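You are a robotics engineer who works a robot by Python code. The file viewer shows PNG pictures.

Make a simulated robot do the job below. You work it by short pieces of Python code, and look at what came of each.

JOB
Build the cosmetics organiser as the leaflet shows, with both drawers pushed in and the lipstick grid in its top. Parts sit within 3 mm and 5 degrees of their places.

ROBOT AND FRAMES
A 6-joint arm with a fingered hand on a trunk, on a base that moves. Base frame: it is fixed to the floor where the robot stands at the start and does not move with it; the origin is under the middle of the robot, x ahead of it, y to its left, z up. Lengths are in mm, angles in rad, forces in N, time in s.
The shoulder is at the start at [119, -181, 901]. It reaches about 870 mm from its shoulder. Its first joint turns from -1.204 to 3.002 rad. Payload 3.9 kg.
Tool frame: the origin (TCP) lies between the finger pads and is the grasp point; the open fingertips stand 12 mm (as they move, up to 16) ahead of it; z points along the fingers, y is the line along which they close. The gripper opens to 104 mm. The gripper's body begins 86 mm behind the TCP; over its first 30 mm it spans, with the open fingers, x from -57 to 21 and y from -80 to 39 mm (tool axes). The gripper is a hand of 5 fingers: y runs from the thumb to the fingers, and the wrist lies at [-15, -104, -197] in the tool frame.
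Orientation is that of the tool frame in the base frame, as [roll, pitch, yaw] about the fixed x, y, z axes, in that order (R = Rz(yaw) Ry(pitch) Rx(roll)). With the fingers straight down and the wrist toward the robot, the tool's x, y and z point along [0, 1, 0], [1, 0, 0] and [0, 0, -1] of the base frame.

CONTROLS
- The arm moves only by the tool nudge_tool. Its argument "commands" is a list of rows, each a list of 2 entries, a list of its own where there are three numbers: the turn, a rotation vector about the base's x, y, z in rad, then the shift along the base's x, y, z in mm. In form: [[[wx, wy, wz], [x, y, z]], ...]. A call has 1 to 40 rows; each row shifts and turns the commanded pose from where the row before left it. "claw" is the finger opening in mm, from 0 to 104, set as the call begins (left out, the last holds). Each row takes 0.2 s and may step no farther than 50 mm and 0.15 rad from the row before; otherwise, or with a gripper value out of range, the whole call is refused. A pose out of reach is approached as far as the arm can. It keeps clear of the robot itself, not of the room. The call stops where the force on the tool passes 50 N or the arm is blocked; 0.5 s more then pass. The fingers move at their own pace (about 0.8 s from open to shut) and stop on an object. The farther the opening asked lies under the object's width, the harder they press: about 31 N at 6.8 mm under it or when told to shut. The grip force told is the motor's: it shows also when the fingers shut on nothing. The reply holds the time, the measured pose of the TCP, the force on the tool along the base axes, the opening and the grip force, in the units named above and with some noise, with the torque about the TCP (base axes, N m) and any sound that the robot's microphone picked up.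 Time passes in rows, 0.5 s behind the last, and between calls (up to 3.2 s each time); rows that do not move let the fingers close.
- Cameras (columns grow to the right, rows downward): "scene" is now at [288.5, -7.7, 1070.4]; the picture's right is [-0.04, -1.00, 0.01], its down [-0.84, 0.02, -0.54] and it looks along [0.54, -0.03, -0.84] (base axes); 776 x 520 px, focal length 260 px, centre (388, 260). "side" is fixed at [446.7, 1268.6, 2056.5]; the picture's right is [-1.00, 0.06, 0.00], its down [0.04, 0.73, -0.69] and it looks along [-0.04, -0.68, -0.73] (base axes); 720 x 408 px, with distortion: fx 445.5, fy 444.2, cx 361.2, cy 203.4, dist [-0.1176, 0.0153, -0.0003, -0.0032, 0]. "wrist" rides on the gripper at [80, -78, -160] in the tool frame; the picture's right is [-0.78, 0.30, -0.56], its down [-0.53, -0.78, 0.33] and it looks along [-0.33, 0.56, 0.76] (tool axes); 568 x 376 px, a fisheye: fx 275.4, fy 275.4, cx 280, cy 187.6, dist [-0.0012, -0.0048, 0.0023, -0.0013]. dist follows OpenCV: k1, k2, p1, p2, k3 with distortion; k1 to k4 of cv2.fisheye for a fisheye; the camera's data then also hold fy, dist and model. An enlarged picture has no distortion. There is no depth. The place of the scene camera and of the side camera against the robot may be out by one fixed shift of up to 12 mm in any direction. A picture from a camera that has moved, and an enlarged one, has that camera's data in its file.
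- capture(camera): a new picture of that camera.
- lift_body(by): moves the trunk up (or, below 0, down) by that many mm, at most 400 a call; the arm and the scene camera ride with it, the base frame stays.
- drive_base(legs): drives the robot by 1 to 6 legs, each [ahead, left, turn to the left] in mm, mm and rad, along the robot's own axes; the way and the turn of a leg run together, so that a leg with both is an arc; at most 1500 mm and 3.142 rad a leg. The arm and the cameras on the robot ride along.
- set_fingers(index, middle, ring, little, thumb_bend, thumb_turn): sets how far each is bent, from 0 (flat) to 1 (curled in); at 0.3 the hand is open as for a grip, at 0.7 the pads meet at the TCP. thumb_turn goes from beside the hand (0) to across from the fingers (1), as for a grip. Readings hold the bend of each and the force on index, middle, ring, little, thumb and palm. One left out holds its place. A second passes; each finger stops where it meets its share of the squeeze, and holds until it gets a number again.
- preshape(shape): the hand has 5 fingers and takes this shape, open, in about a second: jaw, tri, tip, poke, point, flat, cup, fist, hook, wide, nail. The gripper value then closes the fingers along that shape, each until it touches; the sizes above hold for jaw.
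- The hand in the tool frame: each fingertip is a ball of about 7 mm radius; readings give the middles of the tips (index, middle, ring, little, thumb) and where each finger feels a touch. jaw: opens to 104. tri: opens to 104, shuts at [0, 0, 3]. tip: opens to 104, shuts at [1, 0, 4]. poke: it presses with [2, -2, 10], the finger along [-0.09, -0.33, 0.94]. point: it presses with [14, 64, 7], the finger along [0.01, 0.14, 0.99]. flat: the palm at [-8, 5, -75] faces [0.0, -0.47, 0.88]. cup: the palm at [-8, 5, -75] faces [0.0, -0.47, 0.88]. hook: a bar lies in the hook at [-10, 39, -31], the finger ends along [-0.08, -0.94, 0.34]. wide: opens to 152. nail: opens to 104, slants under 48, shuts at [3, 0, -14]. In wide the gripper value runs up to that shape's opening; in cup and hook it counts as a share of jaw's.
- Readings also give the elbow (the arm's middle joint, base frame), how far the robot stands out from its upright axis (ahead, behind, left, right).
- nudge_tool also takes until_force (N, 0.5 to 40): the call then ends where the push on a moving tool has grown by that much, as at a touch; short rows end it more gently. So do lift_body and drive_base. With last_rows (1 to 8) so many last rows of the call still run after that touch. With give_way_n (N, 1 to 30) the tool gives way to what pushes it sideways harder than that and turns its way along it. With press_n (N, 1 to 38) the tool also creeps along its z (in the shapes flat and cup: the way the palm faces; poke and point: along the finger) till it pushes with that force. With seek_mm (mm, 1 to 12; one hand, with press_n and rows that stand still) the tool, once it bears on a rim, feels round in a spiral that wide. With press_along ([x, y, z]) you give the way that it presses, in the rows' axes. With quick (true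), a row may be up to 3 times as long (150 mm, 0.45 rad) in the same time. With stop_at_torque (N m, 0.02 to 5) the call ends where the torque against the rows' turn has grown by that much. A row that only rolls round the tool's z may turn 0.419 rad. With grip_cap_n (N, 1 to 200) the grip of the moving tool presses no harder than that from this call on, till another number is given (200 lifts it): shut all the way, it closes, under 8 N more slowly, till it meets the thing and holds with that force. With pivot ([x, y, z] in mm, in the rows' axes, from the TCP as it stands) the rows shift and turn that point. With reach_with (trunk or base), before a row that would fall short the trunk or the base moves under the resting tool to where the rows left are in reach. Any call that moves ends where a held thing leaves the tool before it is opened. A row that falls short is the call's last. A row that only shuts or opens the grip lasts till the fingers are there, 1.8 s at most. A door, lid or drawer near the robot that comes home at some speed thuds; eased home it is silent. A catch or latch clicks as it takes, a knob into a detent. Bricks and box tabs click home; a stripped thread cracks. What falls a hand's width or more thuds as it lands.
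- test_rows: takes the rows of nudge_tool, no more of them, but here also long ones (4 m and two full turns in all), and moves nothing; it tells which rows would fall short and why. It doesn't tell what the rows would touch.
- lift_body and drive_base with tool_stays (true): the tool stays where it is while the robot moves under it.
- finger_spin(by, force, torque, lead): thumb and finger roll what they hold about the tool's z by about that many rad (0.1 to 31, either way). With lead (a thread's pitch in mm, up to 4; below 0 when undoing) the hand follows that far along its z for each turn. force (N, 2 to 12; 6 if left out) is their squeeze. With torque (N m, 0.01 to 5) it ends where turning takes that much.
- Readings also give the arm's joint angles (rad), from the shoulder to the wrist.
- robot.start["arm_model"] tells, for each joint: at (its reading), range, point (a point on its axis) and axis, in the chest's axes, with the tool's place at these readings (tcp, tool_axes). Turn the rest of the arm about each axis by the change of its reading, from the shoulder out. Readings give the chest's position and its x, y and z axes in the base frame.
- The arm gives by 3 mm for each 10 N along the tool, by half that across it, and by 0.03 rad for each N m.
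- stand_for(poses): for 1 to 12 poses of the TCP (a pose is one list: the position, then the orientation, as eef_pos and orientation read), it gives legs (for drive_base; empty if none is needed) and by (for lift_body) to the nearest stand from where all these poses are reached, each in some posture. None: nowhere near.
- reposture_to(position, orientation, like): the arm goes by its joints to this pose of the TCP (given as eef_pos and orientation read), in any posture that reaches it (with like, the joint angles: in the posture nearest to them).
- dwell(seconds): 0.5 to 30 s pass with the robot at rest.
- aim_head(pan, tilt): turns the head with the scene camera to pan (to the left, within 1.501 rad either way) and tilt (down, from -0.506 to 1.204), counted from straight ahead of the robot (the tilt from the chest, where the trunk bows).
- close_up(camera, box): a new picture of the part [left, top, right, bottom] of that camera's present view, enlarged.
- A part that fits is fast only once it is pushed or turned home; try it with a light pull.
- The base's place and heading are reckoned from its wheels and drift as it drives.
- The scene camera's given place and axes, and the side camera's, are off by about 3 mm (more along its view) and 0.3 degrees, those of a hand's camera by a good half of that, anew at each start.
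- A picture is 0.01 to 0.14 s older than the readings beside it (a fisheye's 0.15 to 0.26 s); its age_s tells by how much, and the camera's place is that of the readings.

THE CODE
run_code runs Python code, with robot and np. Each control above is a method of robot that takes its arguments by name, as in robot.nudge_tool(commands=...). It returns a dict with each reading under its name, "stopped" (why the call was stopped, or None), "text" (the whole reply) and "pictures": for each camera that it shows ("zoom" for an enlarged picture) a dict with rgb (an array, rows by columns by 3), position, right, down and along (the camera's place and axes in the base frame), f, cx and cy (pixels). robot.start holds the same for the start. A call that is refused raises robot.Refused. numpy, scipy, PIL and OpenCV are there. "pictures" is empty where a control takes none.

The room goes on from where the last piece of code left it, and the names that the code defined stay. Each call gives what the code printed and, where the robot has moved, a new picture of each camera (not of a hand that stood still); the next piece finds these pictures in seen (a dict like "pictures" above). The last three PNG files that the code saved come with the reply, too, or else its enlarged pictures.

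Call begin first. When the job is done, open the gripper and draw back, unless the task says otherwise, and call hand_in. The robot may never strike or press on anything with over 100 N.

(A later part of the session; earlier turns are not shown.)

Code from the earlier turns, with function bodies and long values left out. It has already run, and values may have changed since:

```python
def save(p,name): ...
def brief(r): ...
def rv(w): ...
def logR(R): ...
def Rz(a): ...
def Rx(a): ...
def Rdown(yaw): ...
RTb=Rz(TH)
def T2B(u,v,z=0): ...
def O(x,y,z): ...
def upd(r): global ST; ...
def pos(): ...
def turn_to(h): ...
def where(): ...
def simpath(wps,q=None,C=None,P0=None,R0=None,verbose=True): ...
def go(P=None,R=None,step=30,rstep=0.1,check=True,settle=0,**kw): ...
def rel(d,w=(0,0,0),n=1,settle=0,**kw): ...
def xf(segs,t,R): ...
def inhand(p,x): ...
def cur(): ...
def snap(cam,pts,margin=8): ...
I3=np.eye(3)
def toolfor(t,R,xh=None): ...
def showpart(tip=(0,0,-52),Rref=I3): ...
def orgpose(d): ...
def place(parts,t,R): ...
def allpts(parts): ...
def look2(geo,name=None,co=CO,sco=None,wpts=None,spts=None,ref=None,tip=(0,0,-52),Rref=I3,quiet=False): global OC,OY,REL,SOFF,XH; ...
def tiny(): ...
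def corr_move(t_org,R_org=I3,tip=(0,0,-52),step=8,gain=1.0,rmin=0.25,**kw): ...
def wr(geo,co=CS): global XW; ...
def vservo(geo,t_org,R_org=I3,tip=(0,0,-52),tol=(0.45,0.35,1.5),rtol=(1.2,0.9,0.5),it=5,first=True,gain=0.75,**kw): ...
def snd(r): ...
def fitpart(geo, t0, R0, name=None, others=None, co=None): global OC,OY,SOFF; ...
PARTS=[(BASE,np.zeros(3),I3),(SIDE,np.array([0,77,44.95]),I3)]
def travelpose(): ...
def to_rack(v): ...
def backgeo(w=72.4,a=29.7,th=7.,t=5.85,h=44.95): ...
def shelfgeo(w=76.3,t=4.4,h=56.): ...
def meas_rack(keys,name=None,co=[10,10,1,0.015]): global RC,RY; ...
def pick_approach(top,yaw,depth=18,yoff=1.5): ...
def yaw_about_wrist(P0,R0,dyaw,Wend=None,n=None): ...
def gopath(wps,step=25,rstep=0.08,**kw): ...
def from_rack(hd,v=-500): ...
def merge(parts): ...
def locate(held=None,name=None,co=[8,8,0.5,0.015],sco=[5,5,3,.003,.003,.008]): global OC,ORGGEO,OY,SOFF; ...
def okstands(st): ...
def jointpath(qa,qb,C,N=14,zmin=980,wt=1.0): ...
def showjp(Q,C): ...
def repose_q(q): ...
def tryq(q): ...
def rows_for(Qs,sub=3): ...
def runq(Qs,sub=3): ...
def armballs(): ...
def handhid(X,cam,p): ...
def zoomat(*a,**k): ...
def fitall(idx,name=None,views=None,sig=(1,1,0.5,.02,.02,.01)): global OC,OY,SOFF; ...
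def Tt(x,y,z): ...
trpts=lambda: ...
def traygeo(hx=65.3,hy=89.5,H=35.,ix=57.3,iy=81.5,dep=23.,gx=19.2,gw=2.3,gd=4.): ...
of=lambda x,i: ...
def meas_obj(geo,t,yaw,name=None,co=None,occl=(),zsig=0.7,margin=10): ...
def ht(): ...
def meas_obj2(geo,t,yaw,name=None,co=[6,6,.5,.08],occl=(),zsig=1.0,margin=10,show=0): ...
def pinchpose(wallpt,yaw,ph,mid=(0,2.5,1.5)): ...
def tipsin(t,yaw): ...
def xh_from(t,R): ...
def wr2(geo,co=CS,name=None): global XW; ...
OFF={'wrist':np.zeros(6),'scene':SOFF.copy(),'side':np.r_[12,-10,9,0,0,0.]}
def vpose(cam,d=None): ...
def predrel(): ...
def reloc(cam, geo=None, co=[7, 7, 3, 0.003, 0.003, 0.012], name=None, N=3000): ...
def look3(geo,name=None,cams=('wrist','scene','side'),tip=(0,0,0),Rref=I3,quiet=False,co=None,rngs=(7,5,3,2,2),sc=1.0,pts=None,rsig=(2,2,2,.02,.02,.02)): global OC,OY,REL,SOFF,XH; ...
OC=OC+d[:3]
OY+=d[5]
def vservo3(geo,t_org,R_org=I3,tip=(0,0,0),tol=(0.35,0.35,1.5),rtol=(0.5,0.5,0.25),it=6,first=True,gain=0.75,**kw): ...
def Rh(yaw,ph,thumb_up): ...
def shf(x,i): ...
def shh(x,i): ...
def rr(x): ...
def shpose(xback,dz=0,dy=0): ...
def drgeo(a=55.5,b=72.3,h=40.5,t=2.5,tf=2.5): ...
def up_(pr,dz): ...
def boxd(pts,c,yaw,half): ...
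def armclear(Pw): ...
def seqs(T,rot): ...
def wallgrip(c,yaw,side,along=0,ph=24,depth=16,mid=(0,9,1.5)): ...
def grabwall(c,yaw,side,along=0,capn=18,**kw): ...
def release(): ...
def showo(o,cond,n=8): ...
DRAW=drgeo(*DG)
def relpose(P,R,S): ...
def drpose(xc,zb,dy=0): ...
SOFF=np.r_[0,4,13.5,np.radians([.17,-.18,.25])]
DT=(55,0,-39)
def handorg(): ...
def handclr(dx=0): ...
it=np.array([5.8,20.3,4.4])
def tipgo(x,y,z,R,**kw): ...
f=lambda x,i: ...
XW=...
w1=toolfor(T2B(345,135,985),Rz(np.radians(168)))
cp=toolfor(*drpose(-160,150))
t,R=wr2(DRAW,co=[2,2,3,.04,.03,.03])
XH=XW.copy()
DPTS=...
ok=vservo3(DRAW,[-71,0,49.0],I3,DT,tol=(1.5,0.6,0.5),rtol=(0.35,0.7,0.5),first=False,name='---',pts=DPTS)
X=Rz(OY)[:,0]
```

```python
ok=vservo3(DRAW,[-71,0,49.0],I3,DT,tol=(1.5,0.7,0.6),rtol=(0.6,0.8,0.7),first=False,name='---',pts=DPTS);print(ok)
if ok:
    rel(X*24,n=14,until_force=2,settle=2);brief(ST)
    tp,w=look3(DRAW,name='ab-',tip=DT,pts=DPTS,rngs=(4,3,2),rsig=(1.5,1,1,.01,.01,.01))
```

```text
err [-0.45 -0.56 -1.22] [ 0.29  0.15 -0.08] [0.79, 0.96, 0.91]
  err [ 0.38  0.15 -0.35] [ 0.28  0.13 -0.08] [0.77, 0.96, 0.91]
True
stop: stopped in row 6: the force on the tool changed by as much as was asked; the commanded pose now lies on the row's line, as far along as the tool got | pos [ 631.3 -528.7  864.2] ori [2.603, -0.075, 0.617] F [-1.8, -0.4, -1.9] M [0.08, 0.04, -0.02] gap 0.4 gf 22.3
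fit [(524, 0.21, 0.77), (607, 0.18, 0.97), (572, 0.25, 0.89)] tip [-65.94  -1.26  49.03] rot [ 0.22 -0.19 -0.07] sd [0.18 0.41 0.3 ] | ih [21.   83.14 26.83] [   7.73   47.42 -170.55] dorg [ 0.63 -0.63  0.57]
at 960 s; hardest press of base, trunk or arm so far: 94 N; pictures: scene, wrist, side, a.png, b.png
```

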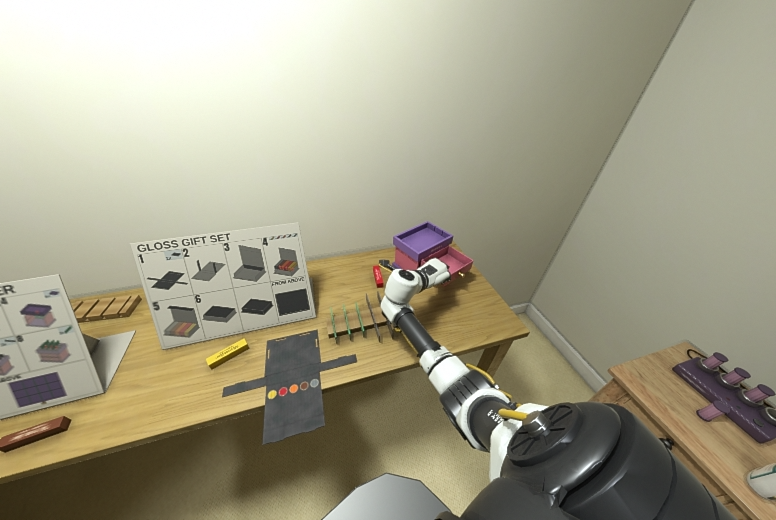

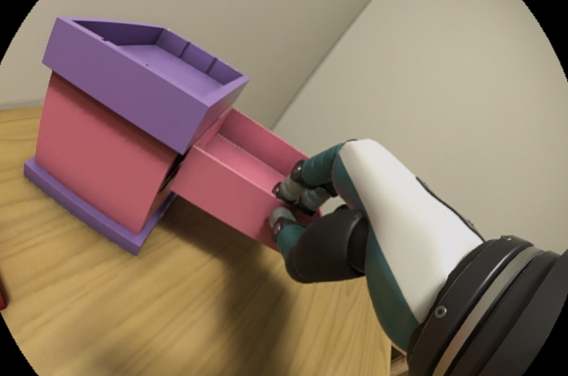

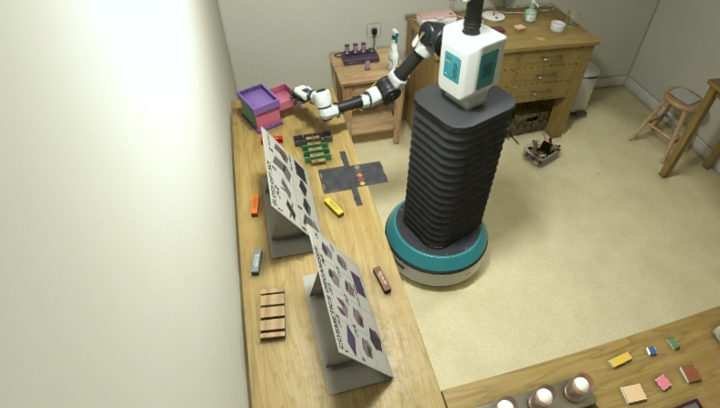

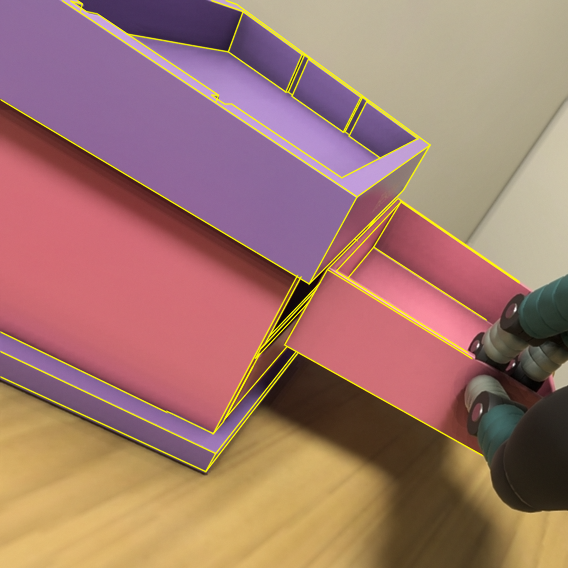

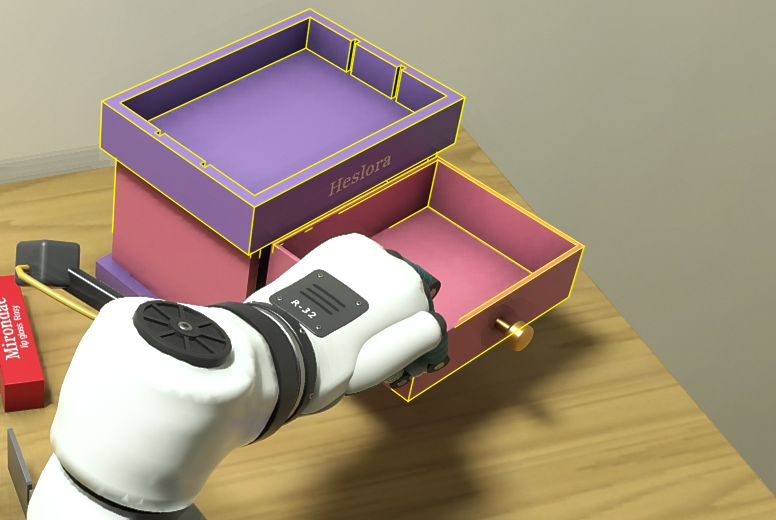

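```python
for c,n,p in [('scene','a',(-65,-72,88)),('scene','b',(-65,72,88)),('side','c',(-65,72,70))]:
    z=snap(c,xf(np.array([p])+np.array([[-8,-8,-8],[8,8,8]]),*vpose(c)),margin=8 if c=='scene' else 14);save(z,n+'.png')
print(ST.get('mean force'))
```

```text
None
at 960 s; hardest press of base, trunk or arm so far: 94 N; pictures: a.png, b.png, c.png
```

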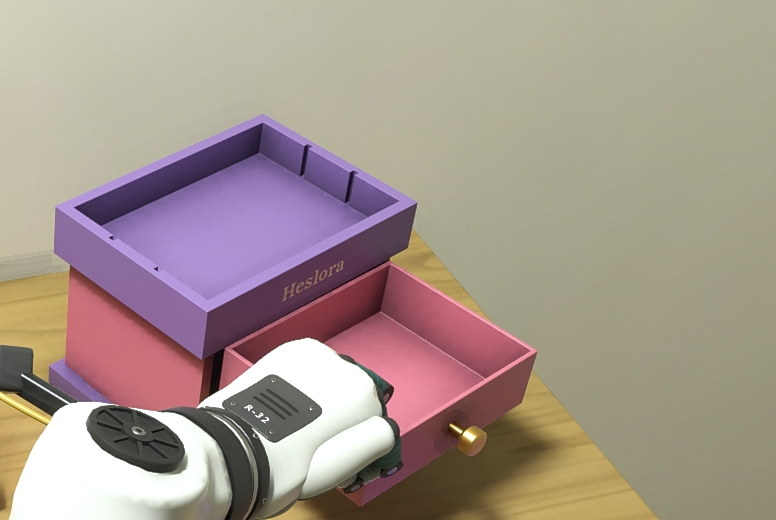

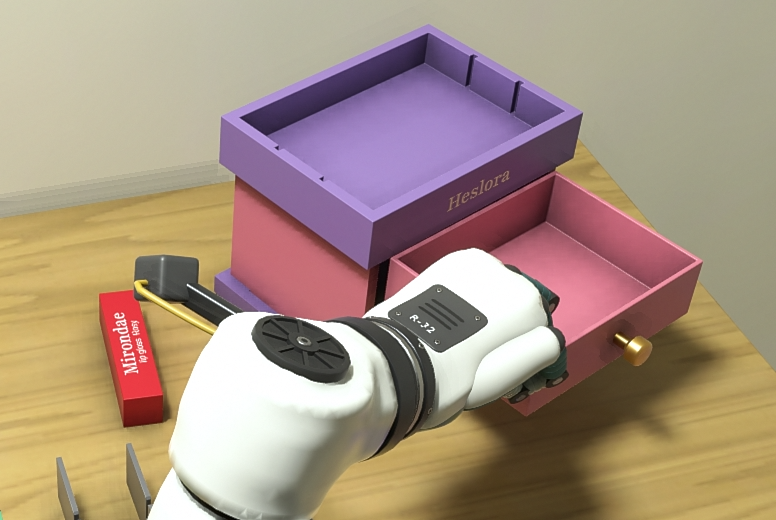

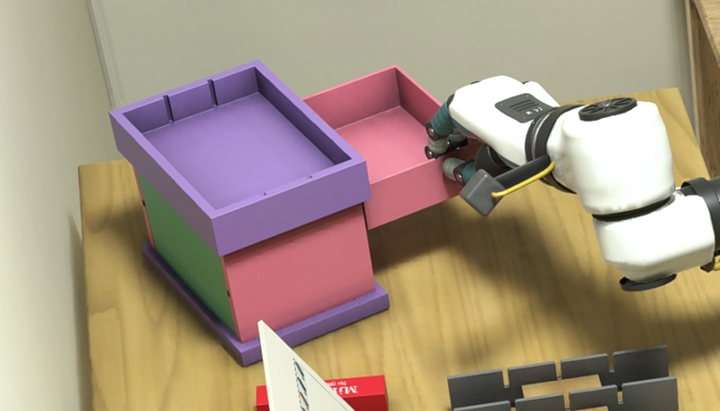

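```python
def mf():
    upd(robot.dwell(seconds=1.0));return Rz(-OY)@np.array(ST['mean force'] if ST.get('mean force') is not None else ST['force'])
print(mf())
rel(Rz(OY)@np.array([0,1.0,-0.4]),n=1,settle=1)
for k in range(5):
    rel(X*2,n=2,until_force=3);F=mf();print(ST['stopped'],F)
    if F[0]<-1.2: break
tp,w=look3(DRAW,name='ab-',tip=DT,pts=DPTS,rngs=(4,3,2),rsig=(1.5,1,1,.01,.01,.01))
```

```text
[-1.75  0.61 -1.17]
None [-2.29 -0.19 -1.51]
fit [(544, 0.23, 0.8), (627, 0.17, 0.96), (572, 0.26, 0.91)] tip [-66.21  -0.87  48.39] rot [ 0.32 -0.23 -0.33] sd [0.18 0.41 0.31] | ih [20.65 83.36 27.33] [   7.84   47.44 -170.29] dorg [-0.24 -0.9  -1.15]
at 964 s; hardest press of base, trunk or arm so far: 94 N; pictures: scene, wrist, side, a.png, b.png
```

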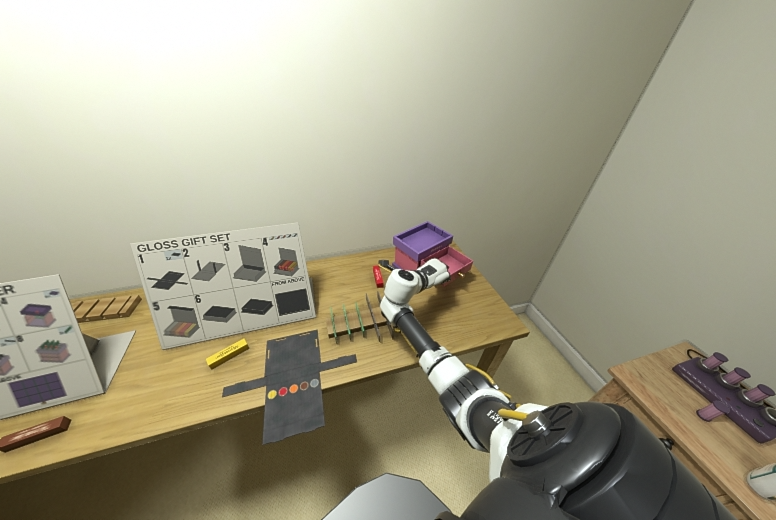

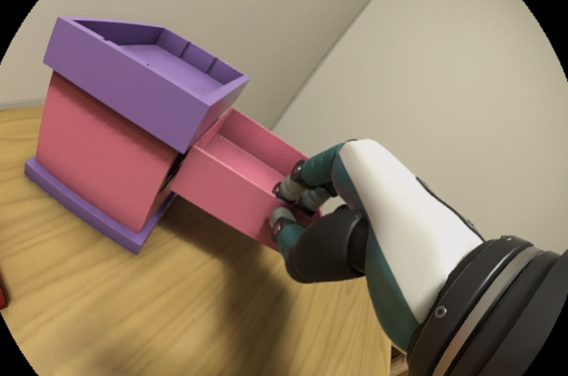

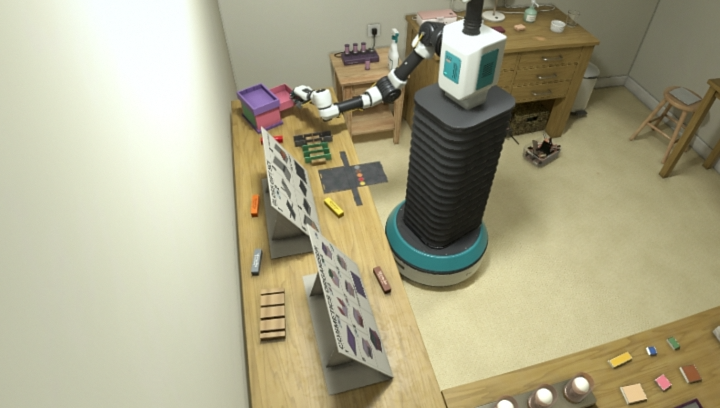

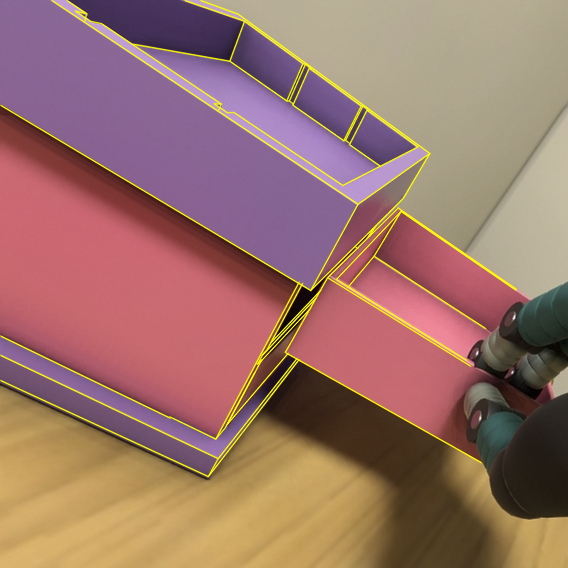

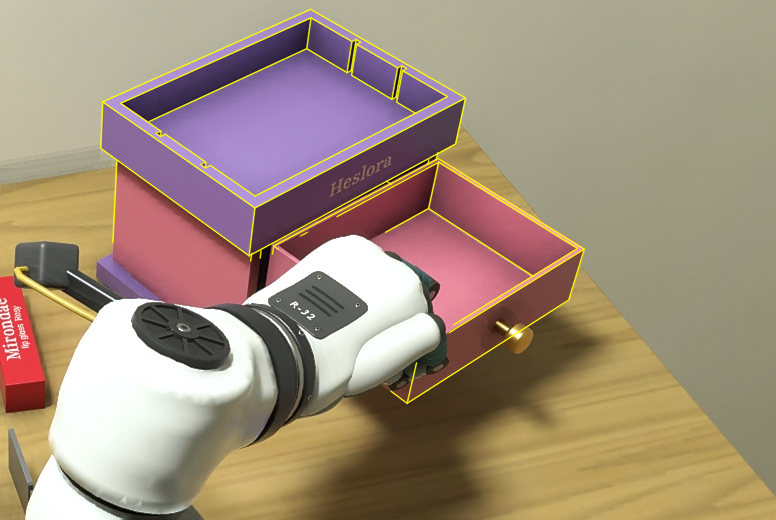

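```python
def mfm(n=4):
    F=[];M=[]
    for k in range(n):
        upd(robot.dwell(seconds=0.5));F.append(ST['mean force'] if ST.get('mean force') is not None else ST['force']);M.append(ST['moment'])
    return Rz(-OY)@np.mean(F,0),Rz(-OY)@np.mean(M,0)
F1,M1=mfm();rel(-X*6,n=3,settle=1);F0,M0=mfm();print(F1-F0,(M1-M0).round(3),'tcp',Rz(-OY)@(pos()-OC))
tp,w=look3(DRAW,name='---',tip=DT,pts=DPTS,rngs=(4,3,2),rsig=(1.5,1,1,.01,.01,.01))
rel([0,0,-1.2],n=1,settle=1);upd(robot.dwell(seconds=0.5))
tp,w=look3(DRAW,name='ab-',tip=DT,pts=DPTS,rngs=(4,3,2),rsig=(1.5,1,1,.01,.01,.01))
```

```text
[-2.76 -0.1  -0.25] [ 0.02 -0.07 -0.04] tcp [-148.61   84.16   68.79]
fit [(608, 0.26, 0.79), (665, 0.17, 0.96), (585, 0.25, 0.92)] tip [-70.61   1.2   48.59] rot [0.4  0.39 0.19] sd [0.16 0.36 0.26] | ih [21.55 82.69 27.05] [   8.37   47.87 -170.75] dorg [-1.73  0.94  1.32]
fit [(617, 0.27, 0.8), (663, 0.16, 0.97), (580, 0.28, 0.9)] tip [-70.64   0.17  46.42] rot [0.37 0.47 0.25] sd [0.17 0.39 0.29] | ih [21.81 83.05 27.81] [   8.54   47.78 -170.84] dorg [ 1.64  0.06 -0.49]
at 970 s; hardest press of base, trunk or arm so far: 94 N; pictures: scene, wrist, side, a.png, b.png
```

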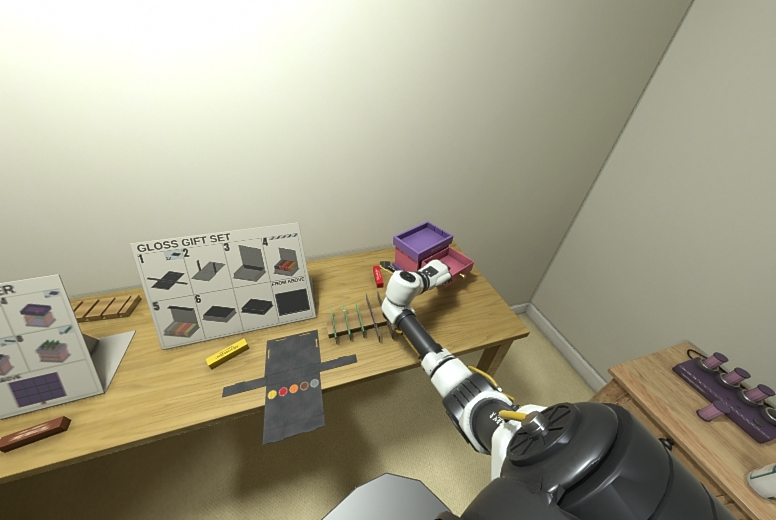

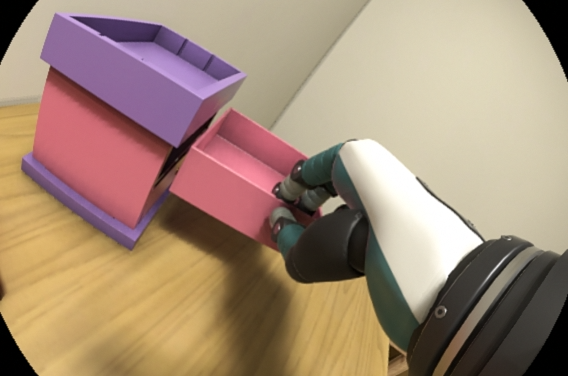

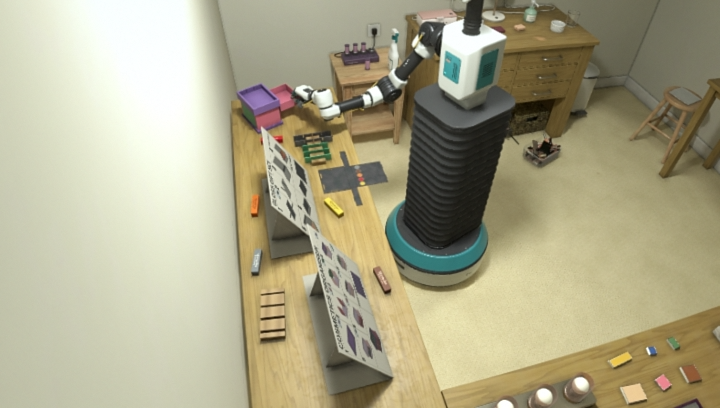

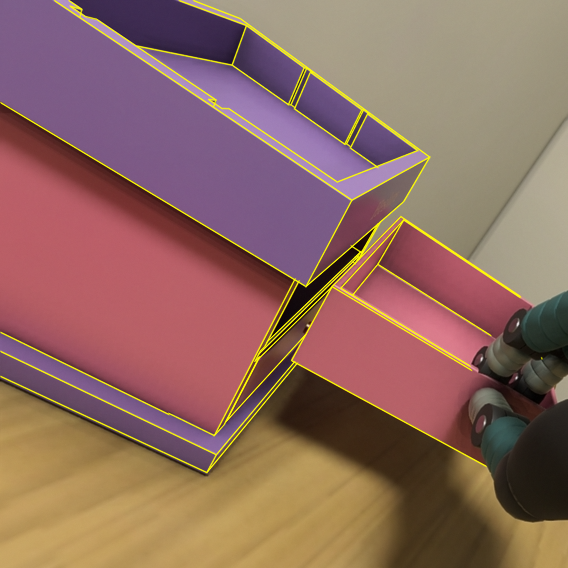

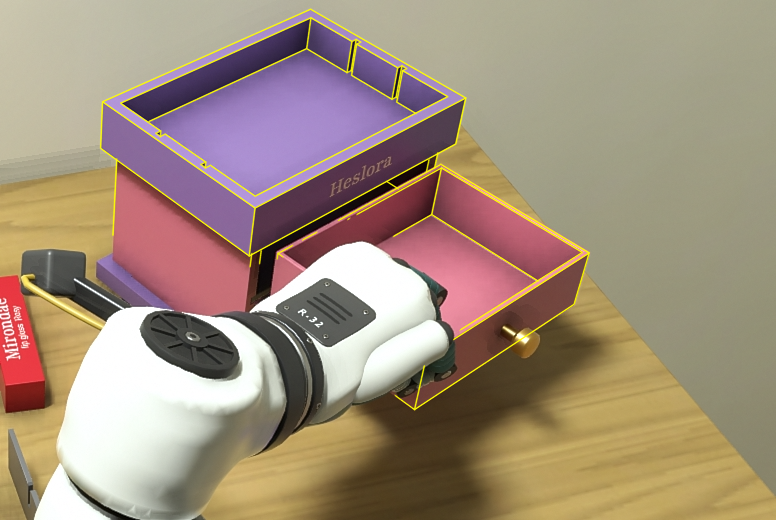

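```python
for k in range(6):
    rel(X*3,n=2,until_force=3);st_=ST['stopped'];F,M=mfm(2);print(st_,F-F0,(M-M0).round(2))
    if (F-F0)[0]<-1.0: break
tp,w=look3(DRAW,name='ab-',tip=DT,pts=DPTS,rngs=(4,3,2),rsig=(1.5,1,1,.01,.01,.01))
```

```text
None [-0.03  0.11 -0.03] [ 0.02  0.01 -0.02]
None [-0.04  0.08 -0.27] [ 0.   -0.   -0.01]
None [-0.04  0.06  0.01] [0.02 0.03 0.02]
stopped in row 2: the force on the tool changed by as much as was asked; the commanded pose now lies on the row's line, as far along as the tool got [-2.12  0.38 -0.33] [ 0.02 -0.01 -0.02]
fit [(490, 0.18, 0.8), (607, 0.15, 0.98), (570, 0.25, 0.9)] tip [-60.36   0.7   46.66] rot [0.58 0.69 0.43] sd [0.26 0.41 0.32] | ih [21.63 82.71 27.65] [   8.83   48.17 -170.98] dorg [1.04 0.31 1.01]
at 978 s; hardest press of base, trunk or arm so far: 94 N; pictures: scene, wrist, side, a.png, b.png
```

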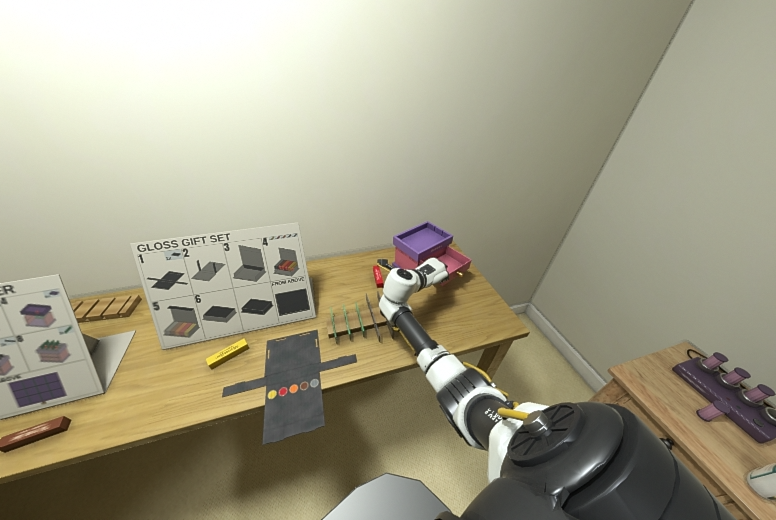

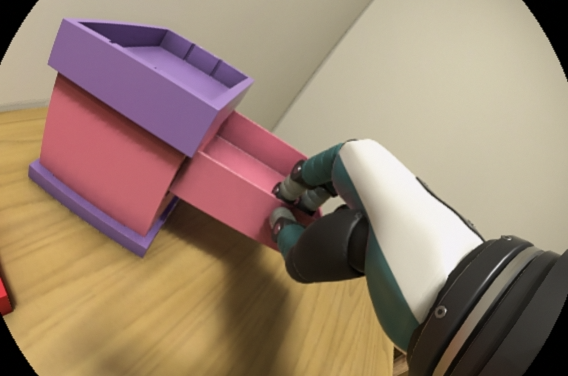

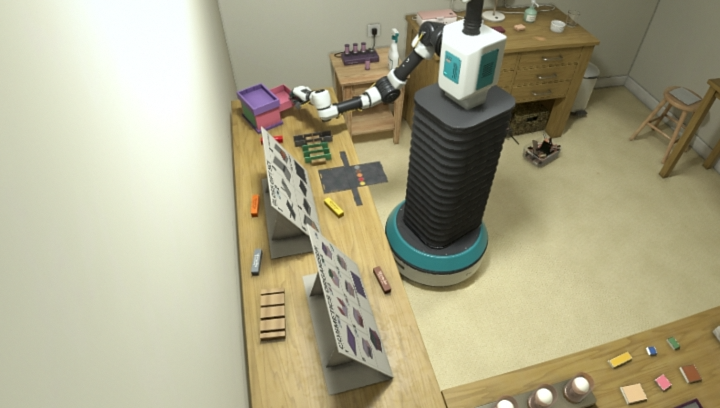

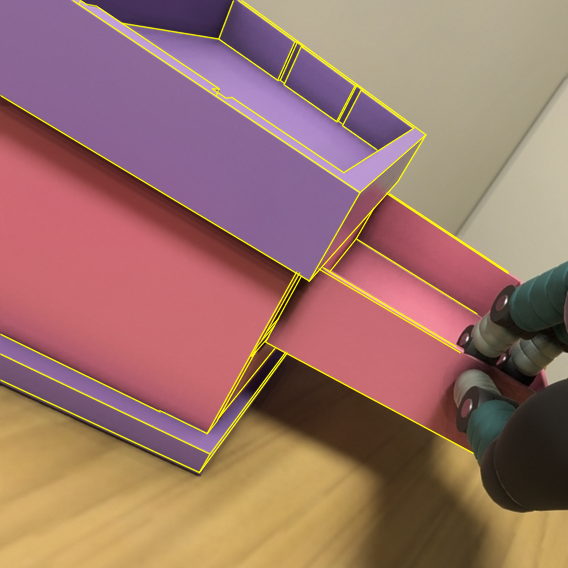

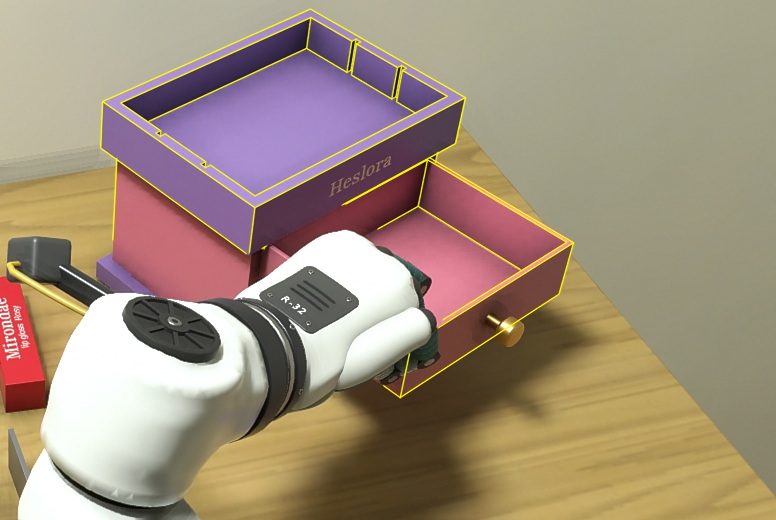

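```python
rel(-X*2.5,n=2,settle=1);rel(Rz(OY)@np.array([0,-1.8,0.2]),n=1,settle=1)
for k in range(5):
    rel(X*3,n=2,until_force=3);st_=ST['stopped'];F,M=mfm(2);print(st_,F-F0,(M-M0).round(2))
    if (F-F0)[0]<-1.0: break
tp,w=look3(DRAW,name='ab-',tip=DT,pts=DPTS,rngs=(4,3,2),rsig=(1.5,1,1,.01,.01,.01))
```

```text
None [-0.54  0.13 -0.34] [ 0.02 -0.02 -0.  ]
None [ 0.16  0.17 -0.03] [ 0.   -0.04 -0.  ]
None [-0.06  0.04 -0.15] [ 0.01 -0.03 -0.02]
None [ 0.18 -0.22 -0.07] [ 0.01  0.01 -0.  ]
None [-0.26  0.1  -0.27] [-0.01 -0.01 -0.02]
fit [(411, 0.16, 0.83), (594, 0.14, 0.97), (561, 0.24, 0.91)] tip [-47.82  -1.11  47.36] rot [-0.01  0.88  0.25] sd [0.25 0.43 0.32] | ih [21.47 83.12 27.19] [   9.14   47.27 -171.06] dorg [0.39 0.1  0.78]
at 989 s; hardest press of base, trunk or arm so far: 94 N; pictures: scene, wrist, side, a.png, b.png
```

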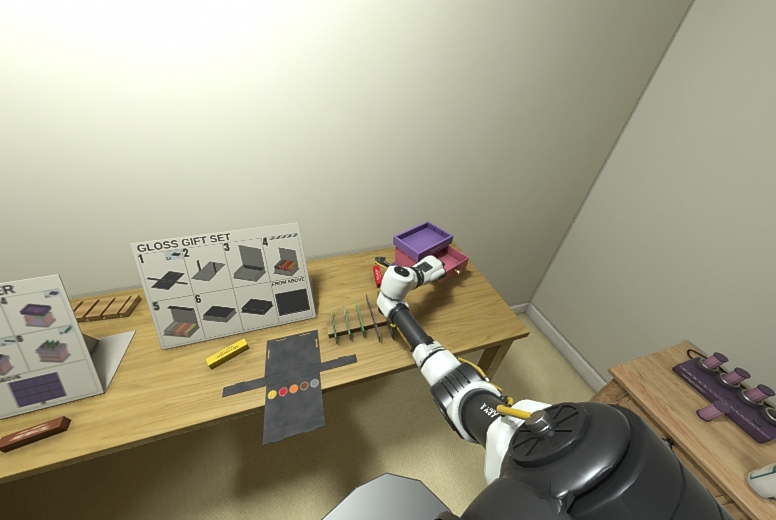

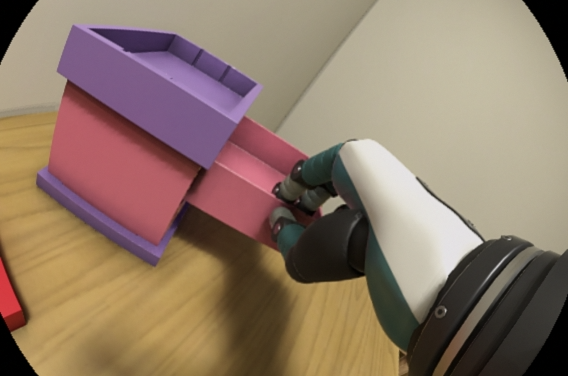

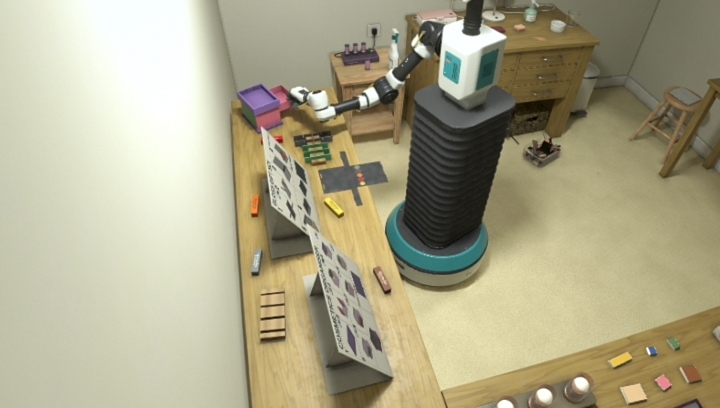

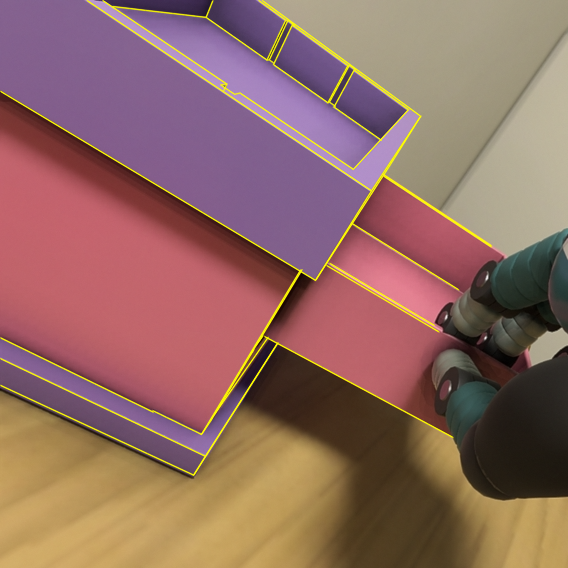

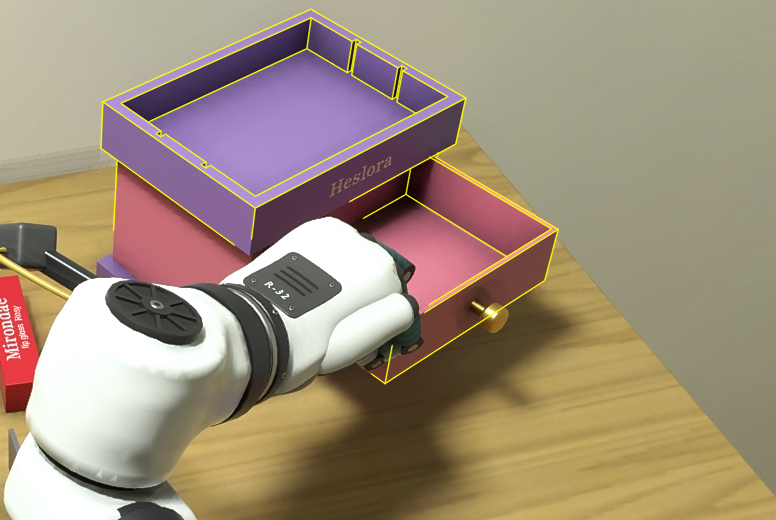

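```python
print(handclr(36))
rel(X*36+[0,0,-0.8],n=18,until_force=2.5,settle=2);brief(ST);print(handclr())
if not ST['stopped']:
    release();print(tipsin(OC,OY)[[0,1,4]])
    rel(-X*6+[0,0,6],n=3,until_force=2)
    if not ST['stopped']: rel([0,0,38],n=10,until_force=2)
    if not ST['stopped']: rel(-X*60+[0,0,5],n=6,until_force=2,settle=2)
    brief(ST)
    PARTS.append((DRAW,np.array([-67.,0,46.7+39.]),I3))
    x=fitall([7],sig=(2,1,1,.01,.04,.02),name='ab');g,t_,R_=PARTS[7];PARTS[7]=(g,t_+x[:3],rv(x[3:6])@R_)
```

```text
[ 16.   6.  20.  15.  20.  49.  37.  52.  47.  67.  73.  59. 126.]
stop: None | pos [ 676.5 -501.7  862.7] ori [2.602, -0.073, 0.617] F [-0.5, 0.5, -1.7] M [0.08, 0.08, -0.02] gap 0.4 gf 22.1
[ 18.   8.  21.  16.  21.  50.  39.  54.  49.  69.  75.  60. 125.]
fingers gap 27.5 bend [0.5, 0.5, 0.95, 0.96, 0.69, 1.0] ff [0.2, 0.1, 0.0, 0.1, 0.1, 0.0] tips [[5.7, 32.7, 4.5], [-11.6, 32.4, 4.1], [-25.1, -6.9, -55.9], [-37.6, -8.0, -61.7], [0.3, -8.5, 3.6]]
   F [-0.18, -0.09, -0.11] M [-0.02, -0.02, -0.04] None
[[ -87.29   51.28   78.23]
 [-104.54   50.51   77.12]
 [ -93.67   86.64   57.34]]
stop: None | pos [ 621.5 -535.4  913.3] ori [2.598, -0.075, 0.619] F [0.0, 0.1, 0.0] M [-0.02, 0.01, 0.0] gap 27.5 gf 0.0
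fit [(690, 0.29, 0.89), (379, 0.15, 0.97)] 
part 7 dev [-2.25 -0.55  0.29] [-0.2  -2.1  -0.53]
dorg [-0.72  0.55 -1.45] -0.0
at 1001 s; hardest press of base, trunk or arm so far: 94 N; pictures: scene, wrist, side, a.png, b.png
```

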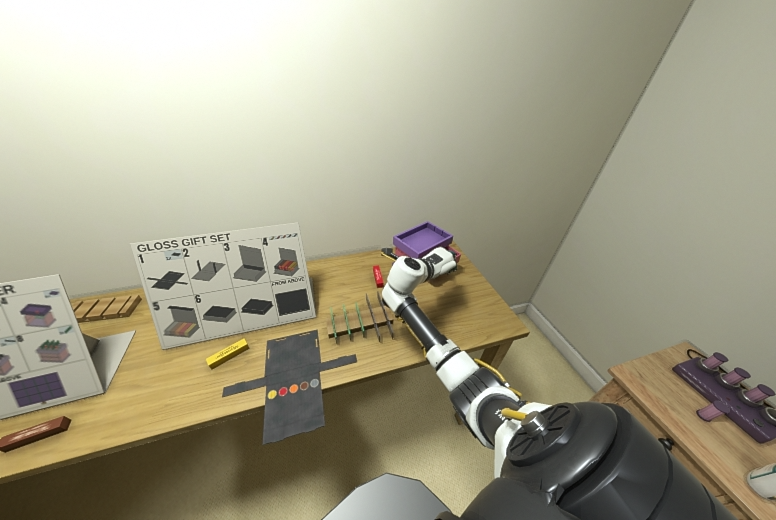

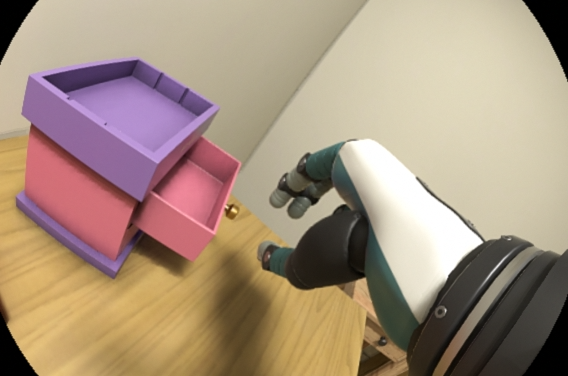

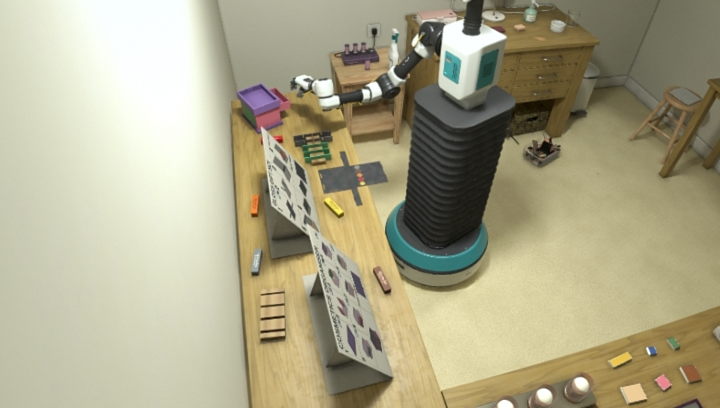

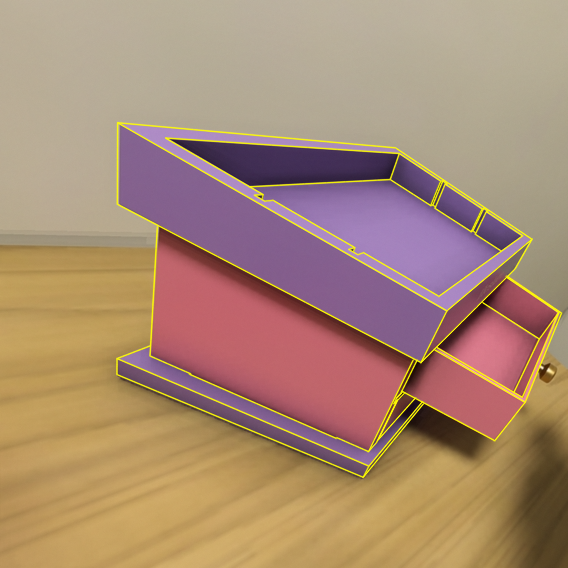

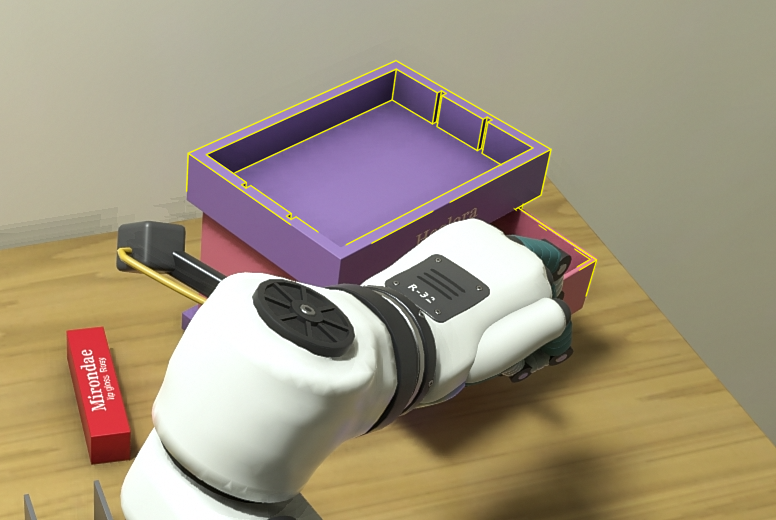

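```python
upd(robot.set_fingers(index=0.6,middle=0.62,thumb_bend=0.72,thumb_turn=1.0))
Rp=Rdown(OY-np.radians(55))@Rx(np.radians(-33))
print(simpath([(O(-175,10,112)-Rp@it,Rp),(O(-168,0,65)-Rp@it,Rp),(O(-86,0,66)-Rp@it,Rp)]))
tipgo(-175,10,112,Rp,step=15,rstep=0.06);tipgo(-168,0,64.5,Rp,step=10,until_force=3,settle=2);print(tipsin(OC,OY)[[0,1,4]])
tipgo(-92,0,66,Rp,step=4,until_force=2.5,settle=3);brief(ST);print(tipsin(OC,OY)[[0,1,4]],handclr())
PARTS[7]=(DRAW,np.array([tipsin(OC,OY)[0,0]+7+20+55,0,86.]),I3)
x=fitall([7],sig=(2,1,.8,.005,.005,.015),name='ab');print(PARTS[7][1]+x[:3]);PARTS[7]=(DRAW,PARTS[7][1]+x[:3],rv(x[3:6]))
```

```text
sim ok mar 0.67 sg 0.23 clr 136 [ 0.3   0.6   1.03 -0.64 -0.63  1.39]
(np.True_, array([ 0.3 ,  0.6 ,  0.  ,  1.03, -0.64, -0.63,  1.39]))
[[-165.98    2.76   67.09]
 [-182.88   -5.21   65.9 ]
 [-183.16   16.62   55.02]]
stop: None | pos [ 698.8 -568.8  854. ] ori [2.559, -0.001, 1.154] F [-1.0, 0.2, 0.6] M [0.0, 0.01, 0.01] gap 9.6 gf 0.0
[[ -93.01   -0.16   66.06]
 [-109.99   -7.95   64.84]
 [-109.98   13.81   53.8 ]] [24. 17. 34. 31. 45. 61. 53. 67. 54. 80. 90. 67. 90.]
fit [(601, 0.31, 0.81), (558, 0.18, 0.94)] 
part 7 dev [-0.59 -0.25  0.1 ] [0.02 0.04 0.76]
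dorg [ 0.25 -1.66 -0.31] -0.21
[-11.59  -0.25  86.1 ]
at 1013 s; hardest press of base, trunk or arm so far: 94 N; pictures: scene, wrist, side, a.png, b.png
```

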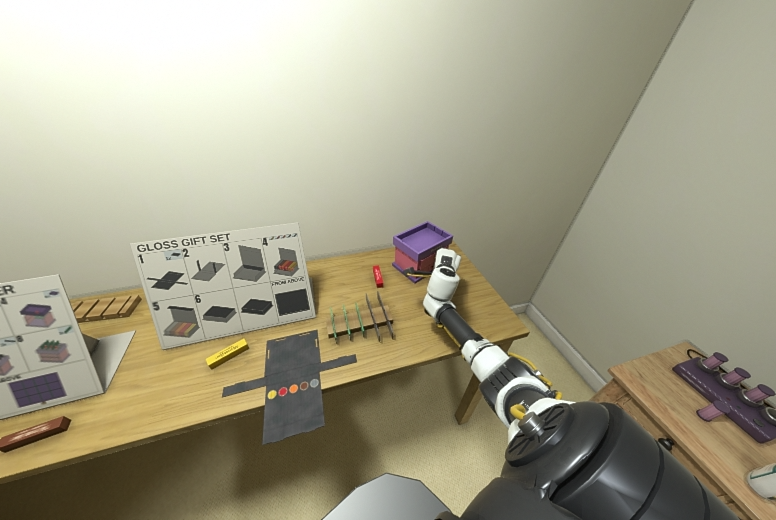

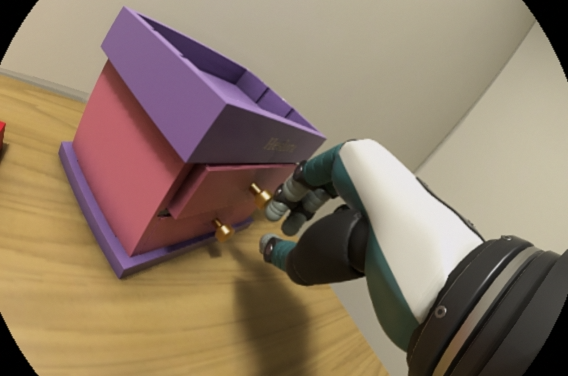

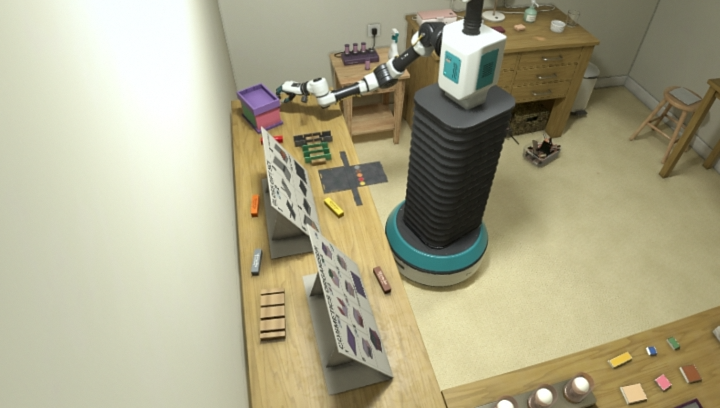

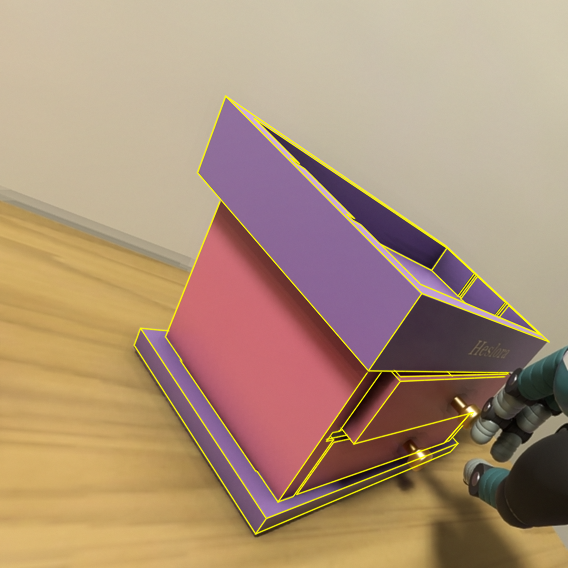

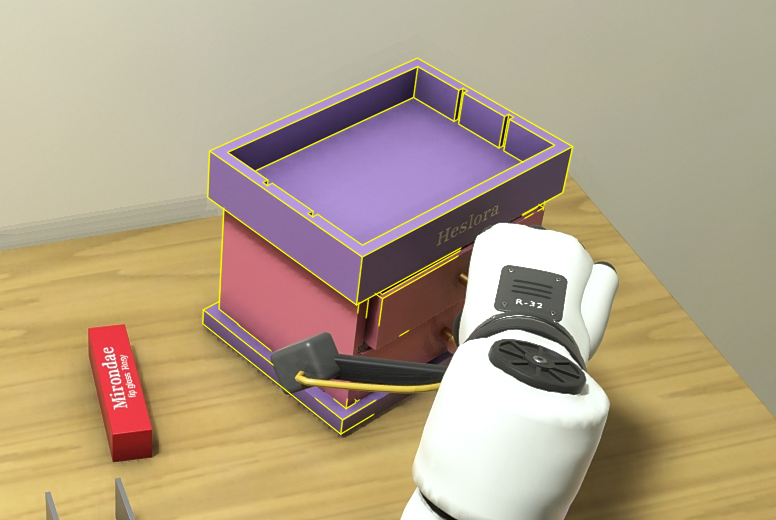

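```python
r=rel(X*8,n=10,until_force=2.5,settle=3);brief(ST);snd(r)
rel(-X*30,n=3,settle=2)
PARTS[7]=(DRAW,PARTS[7][1]+[7.8,0,0],PARTS[7][2])
x=fitall([6,7],sig=(1.5,1,.6,.005,.005,.015),name='ab')
for k,j in enumerate([6,7]): PARTS[j]=(DRAW,PARTS[j][1]+x[6*k:6*k+3],rv(x[6*k+3:6*k+6])@PARTS[j][2]);print(PARTS[j][1],np.degrees(logR(PARTS[j][2])))
```

```text
stop: None | pos [ 705.8 -565.7  855.1] ori [2.559, -0.001, 1.154] F [0.2, -0.2, -1.2] M [-0.02, 0.04, 0.0] gap 9.3 gf 0.0
fit [(581, 0.29, 0.82), (611, 0.17, 0.93)] 
part 6 dev [-0.26  0.   -0.02] [0.01 0.02 0.02]
part 7 dev [-0.28 -0.1   0.03] [ 0.02 -0.01  0.1 ]
dorg [-2.42 -0.53 -1.66] 0.02
[-4.9  -0.22 39.13] [ 0.12  0.17 -0.28]
[-4.08 -0.35 86.13] [0.05 0.03 0.86]
at 1017 s; hardest press of base, trunk or arm so far: 94 N; pictures: scene, wrist, side, a.png, b.png
```

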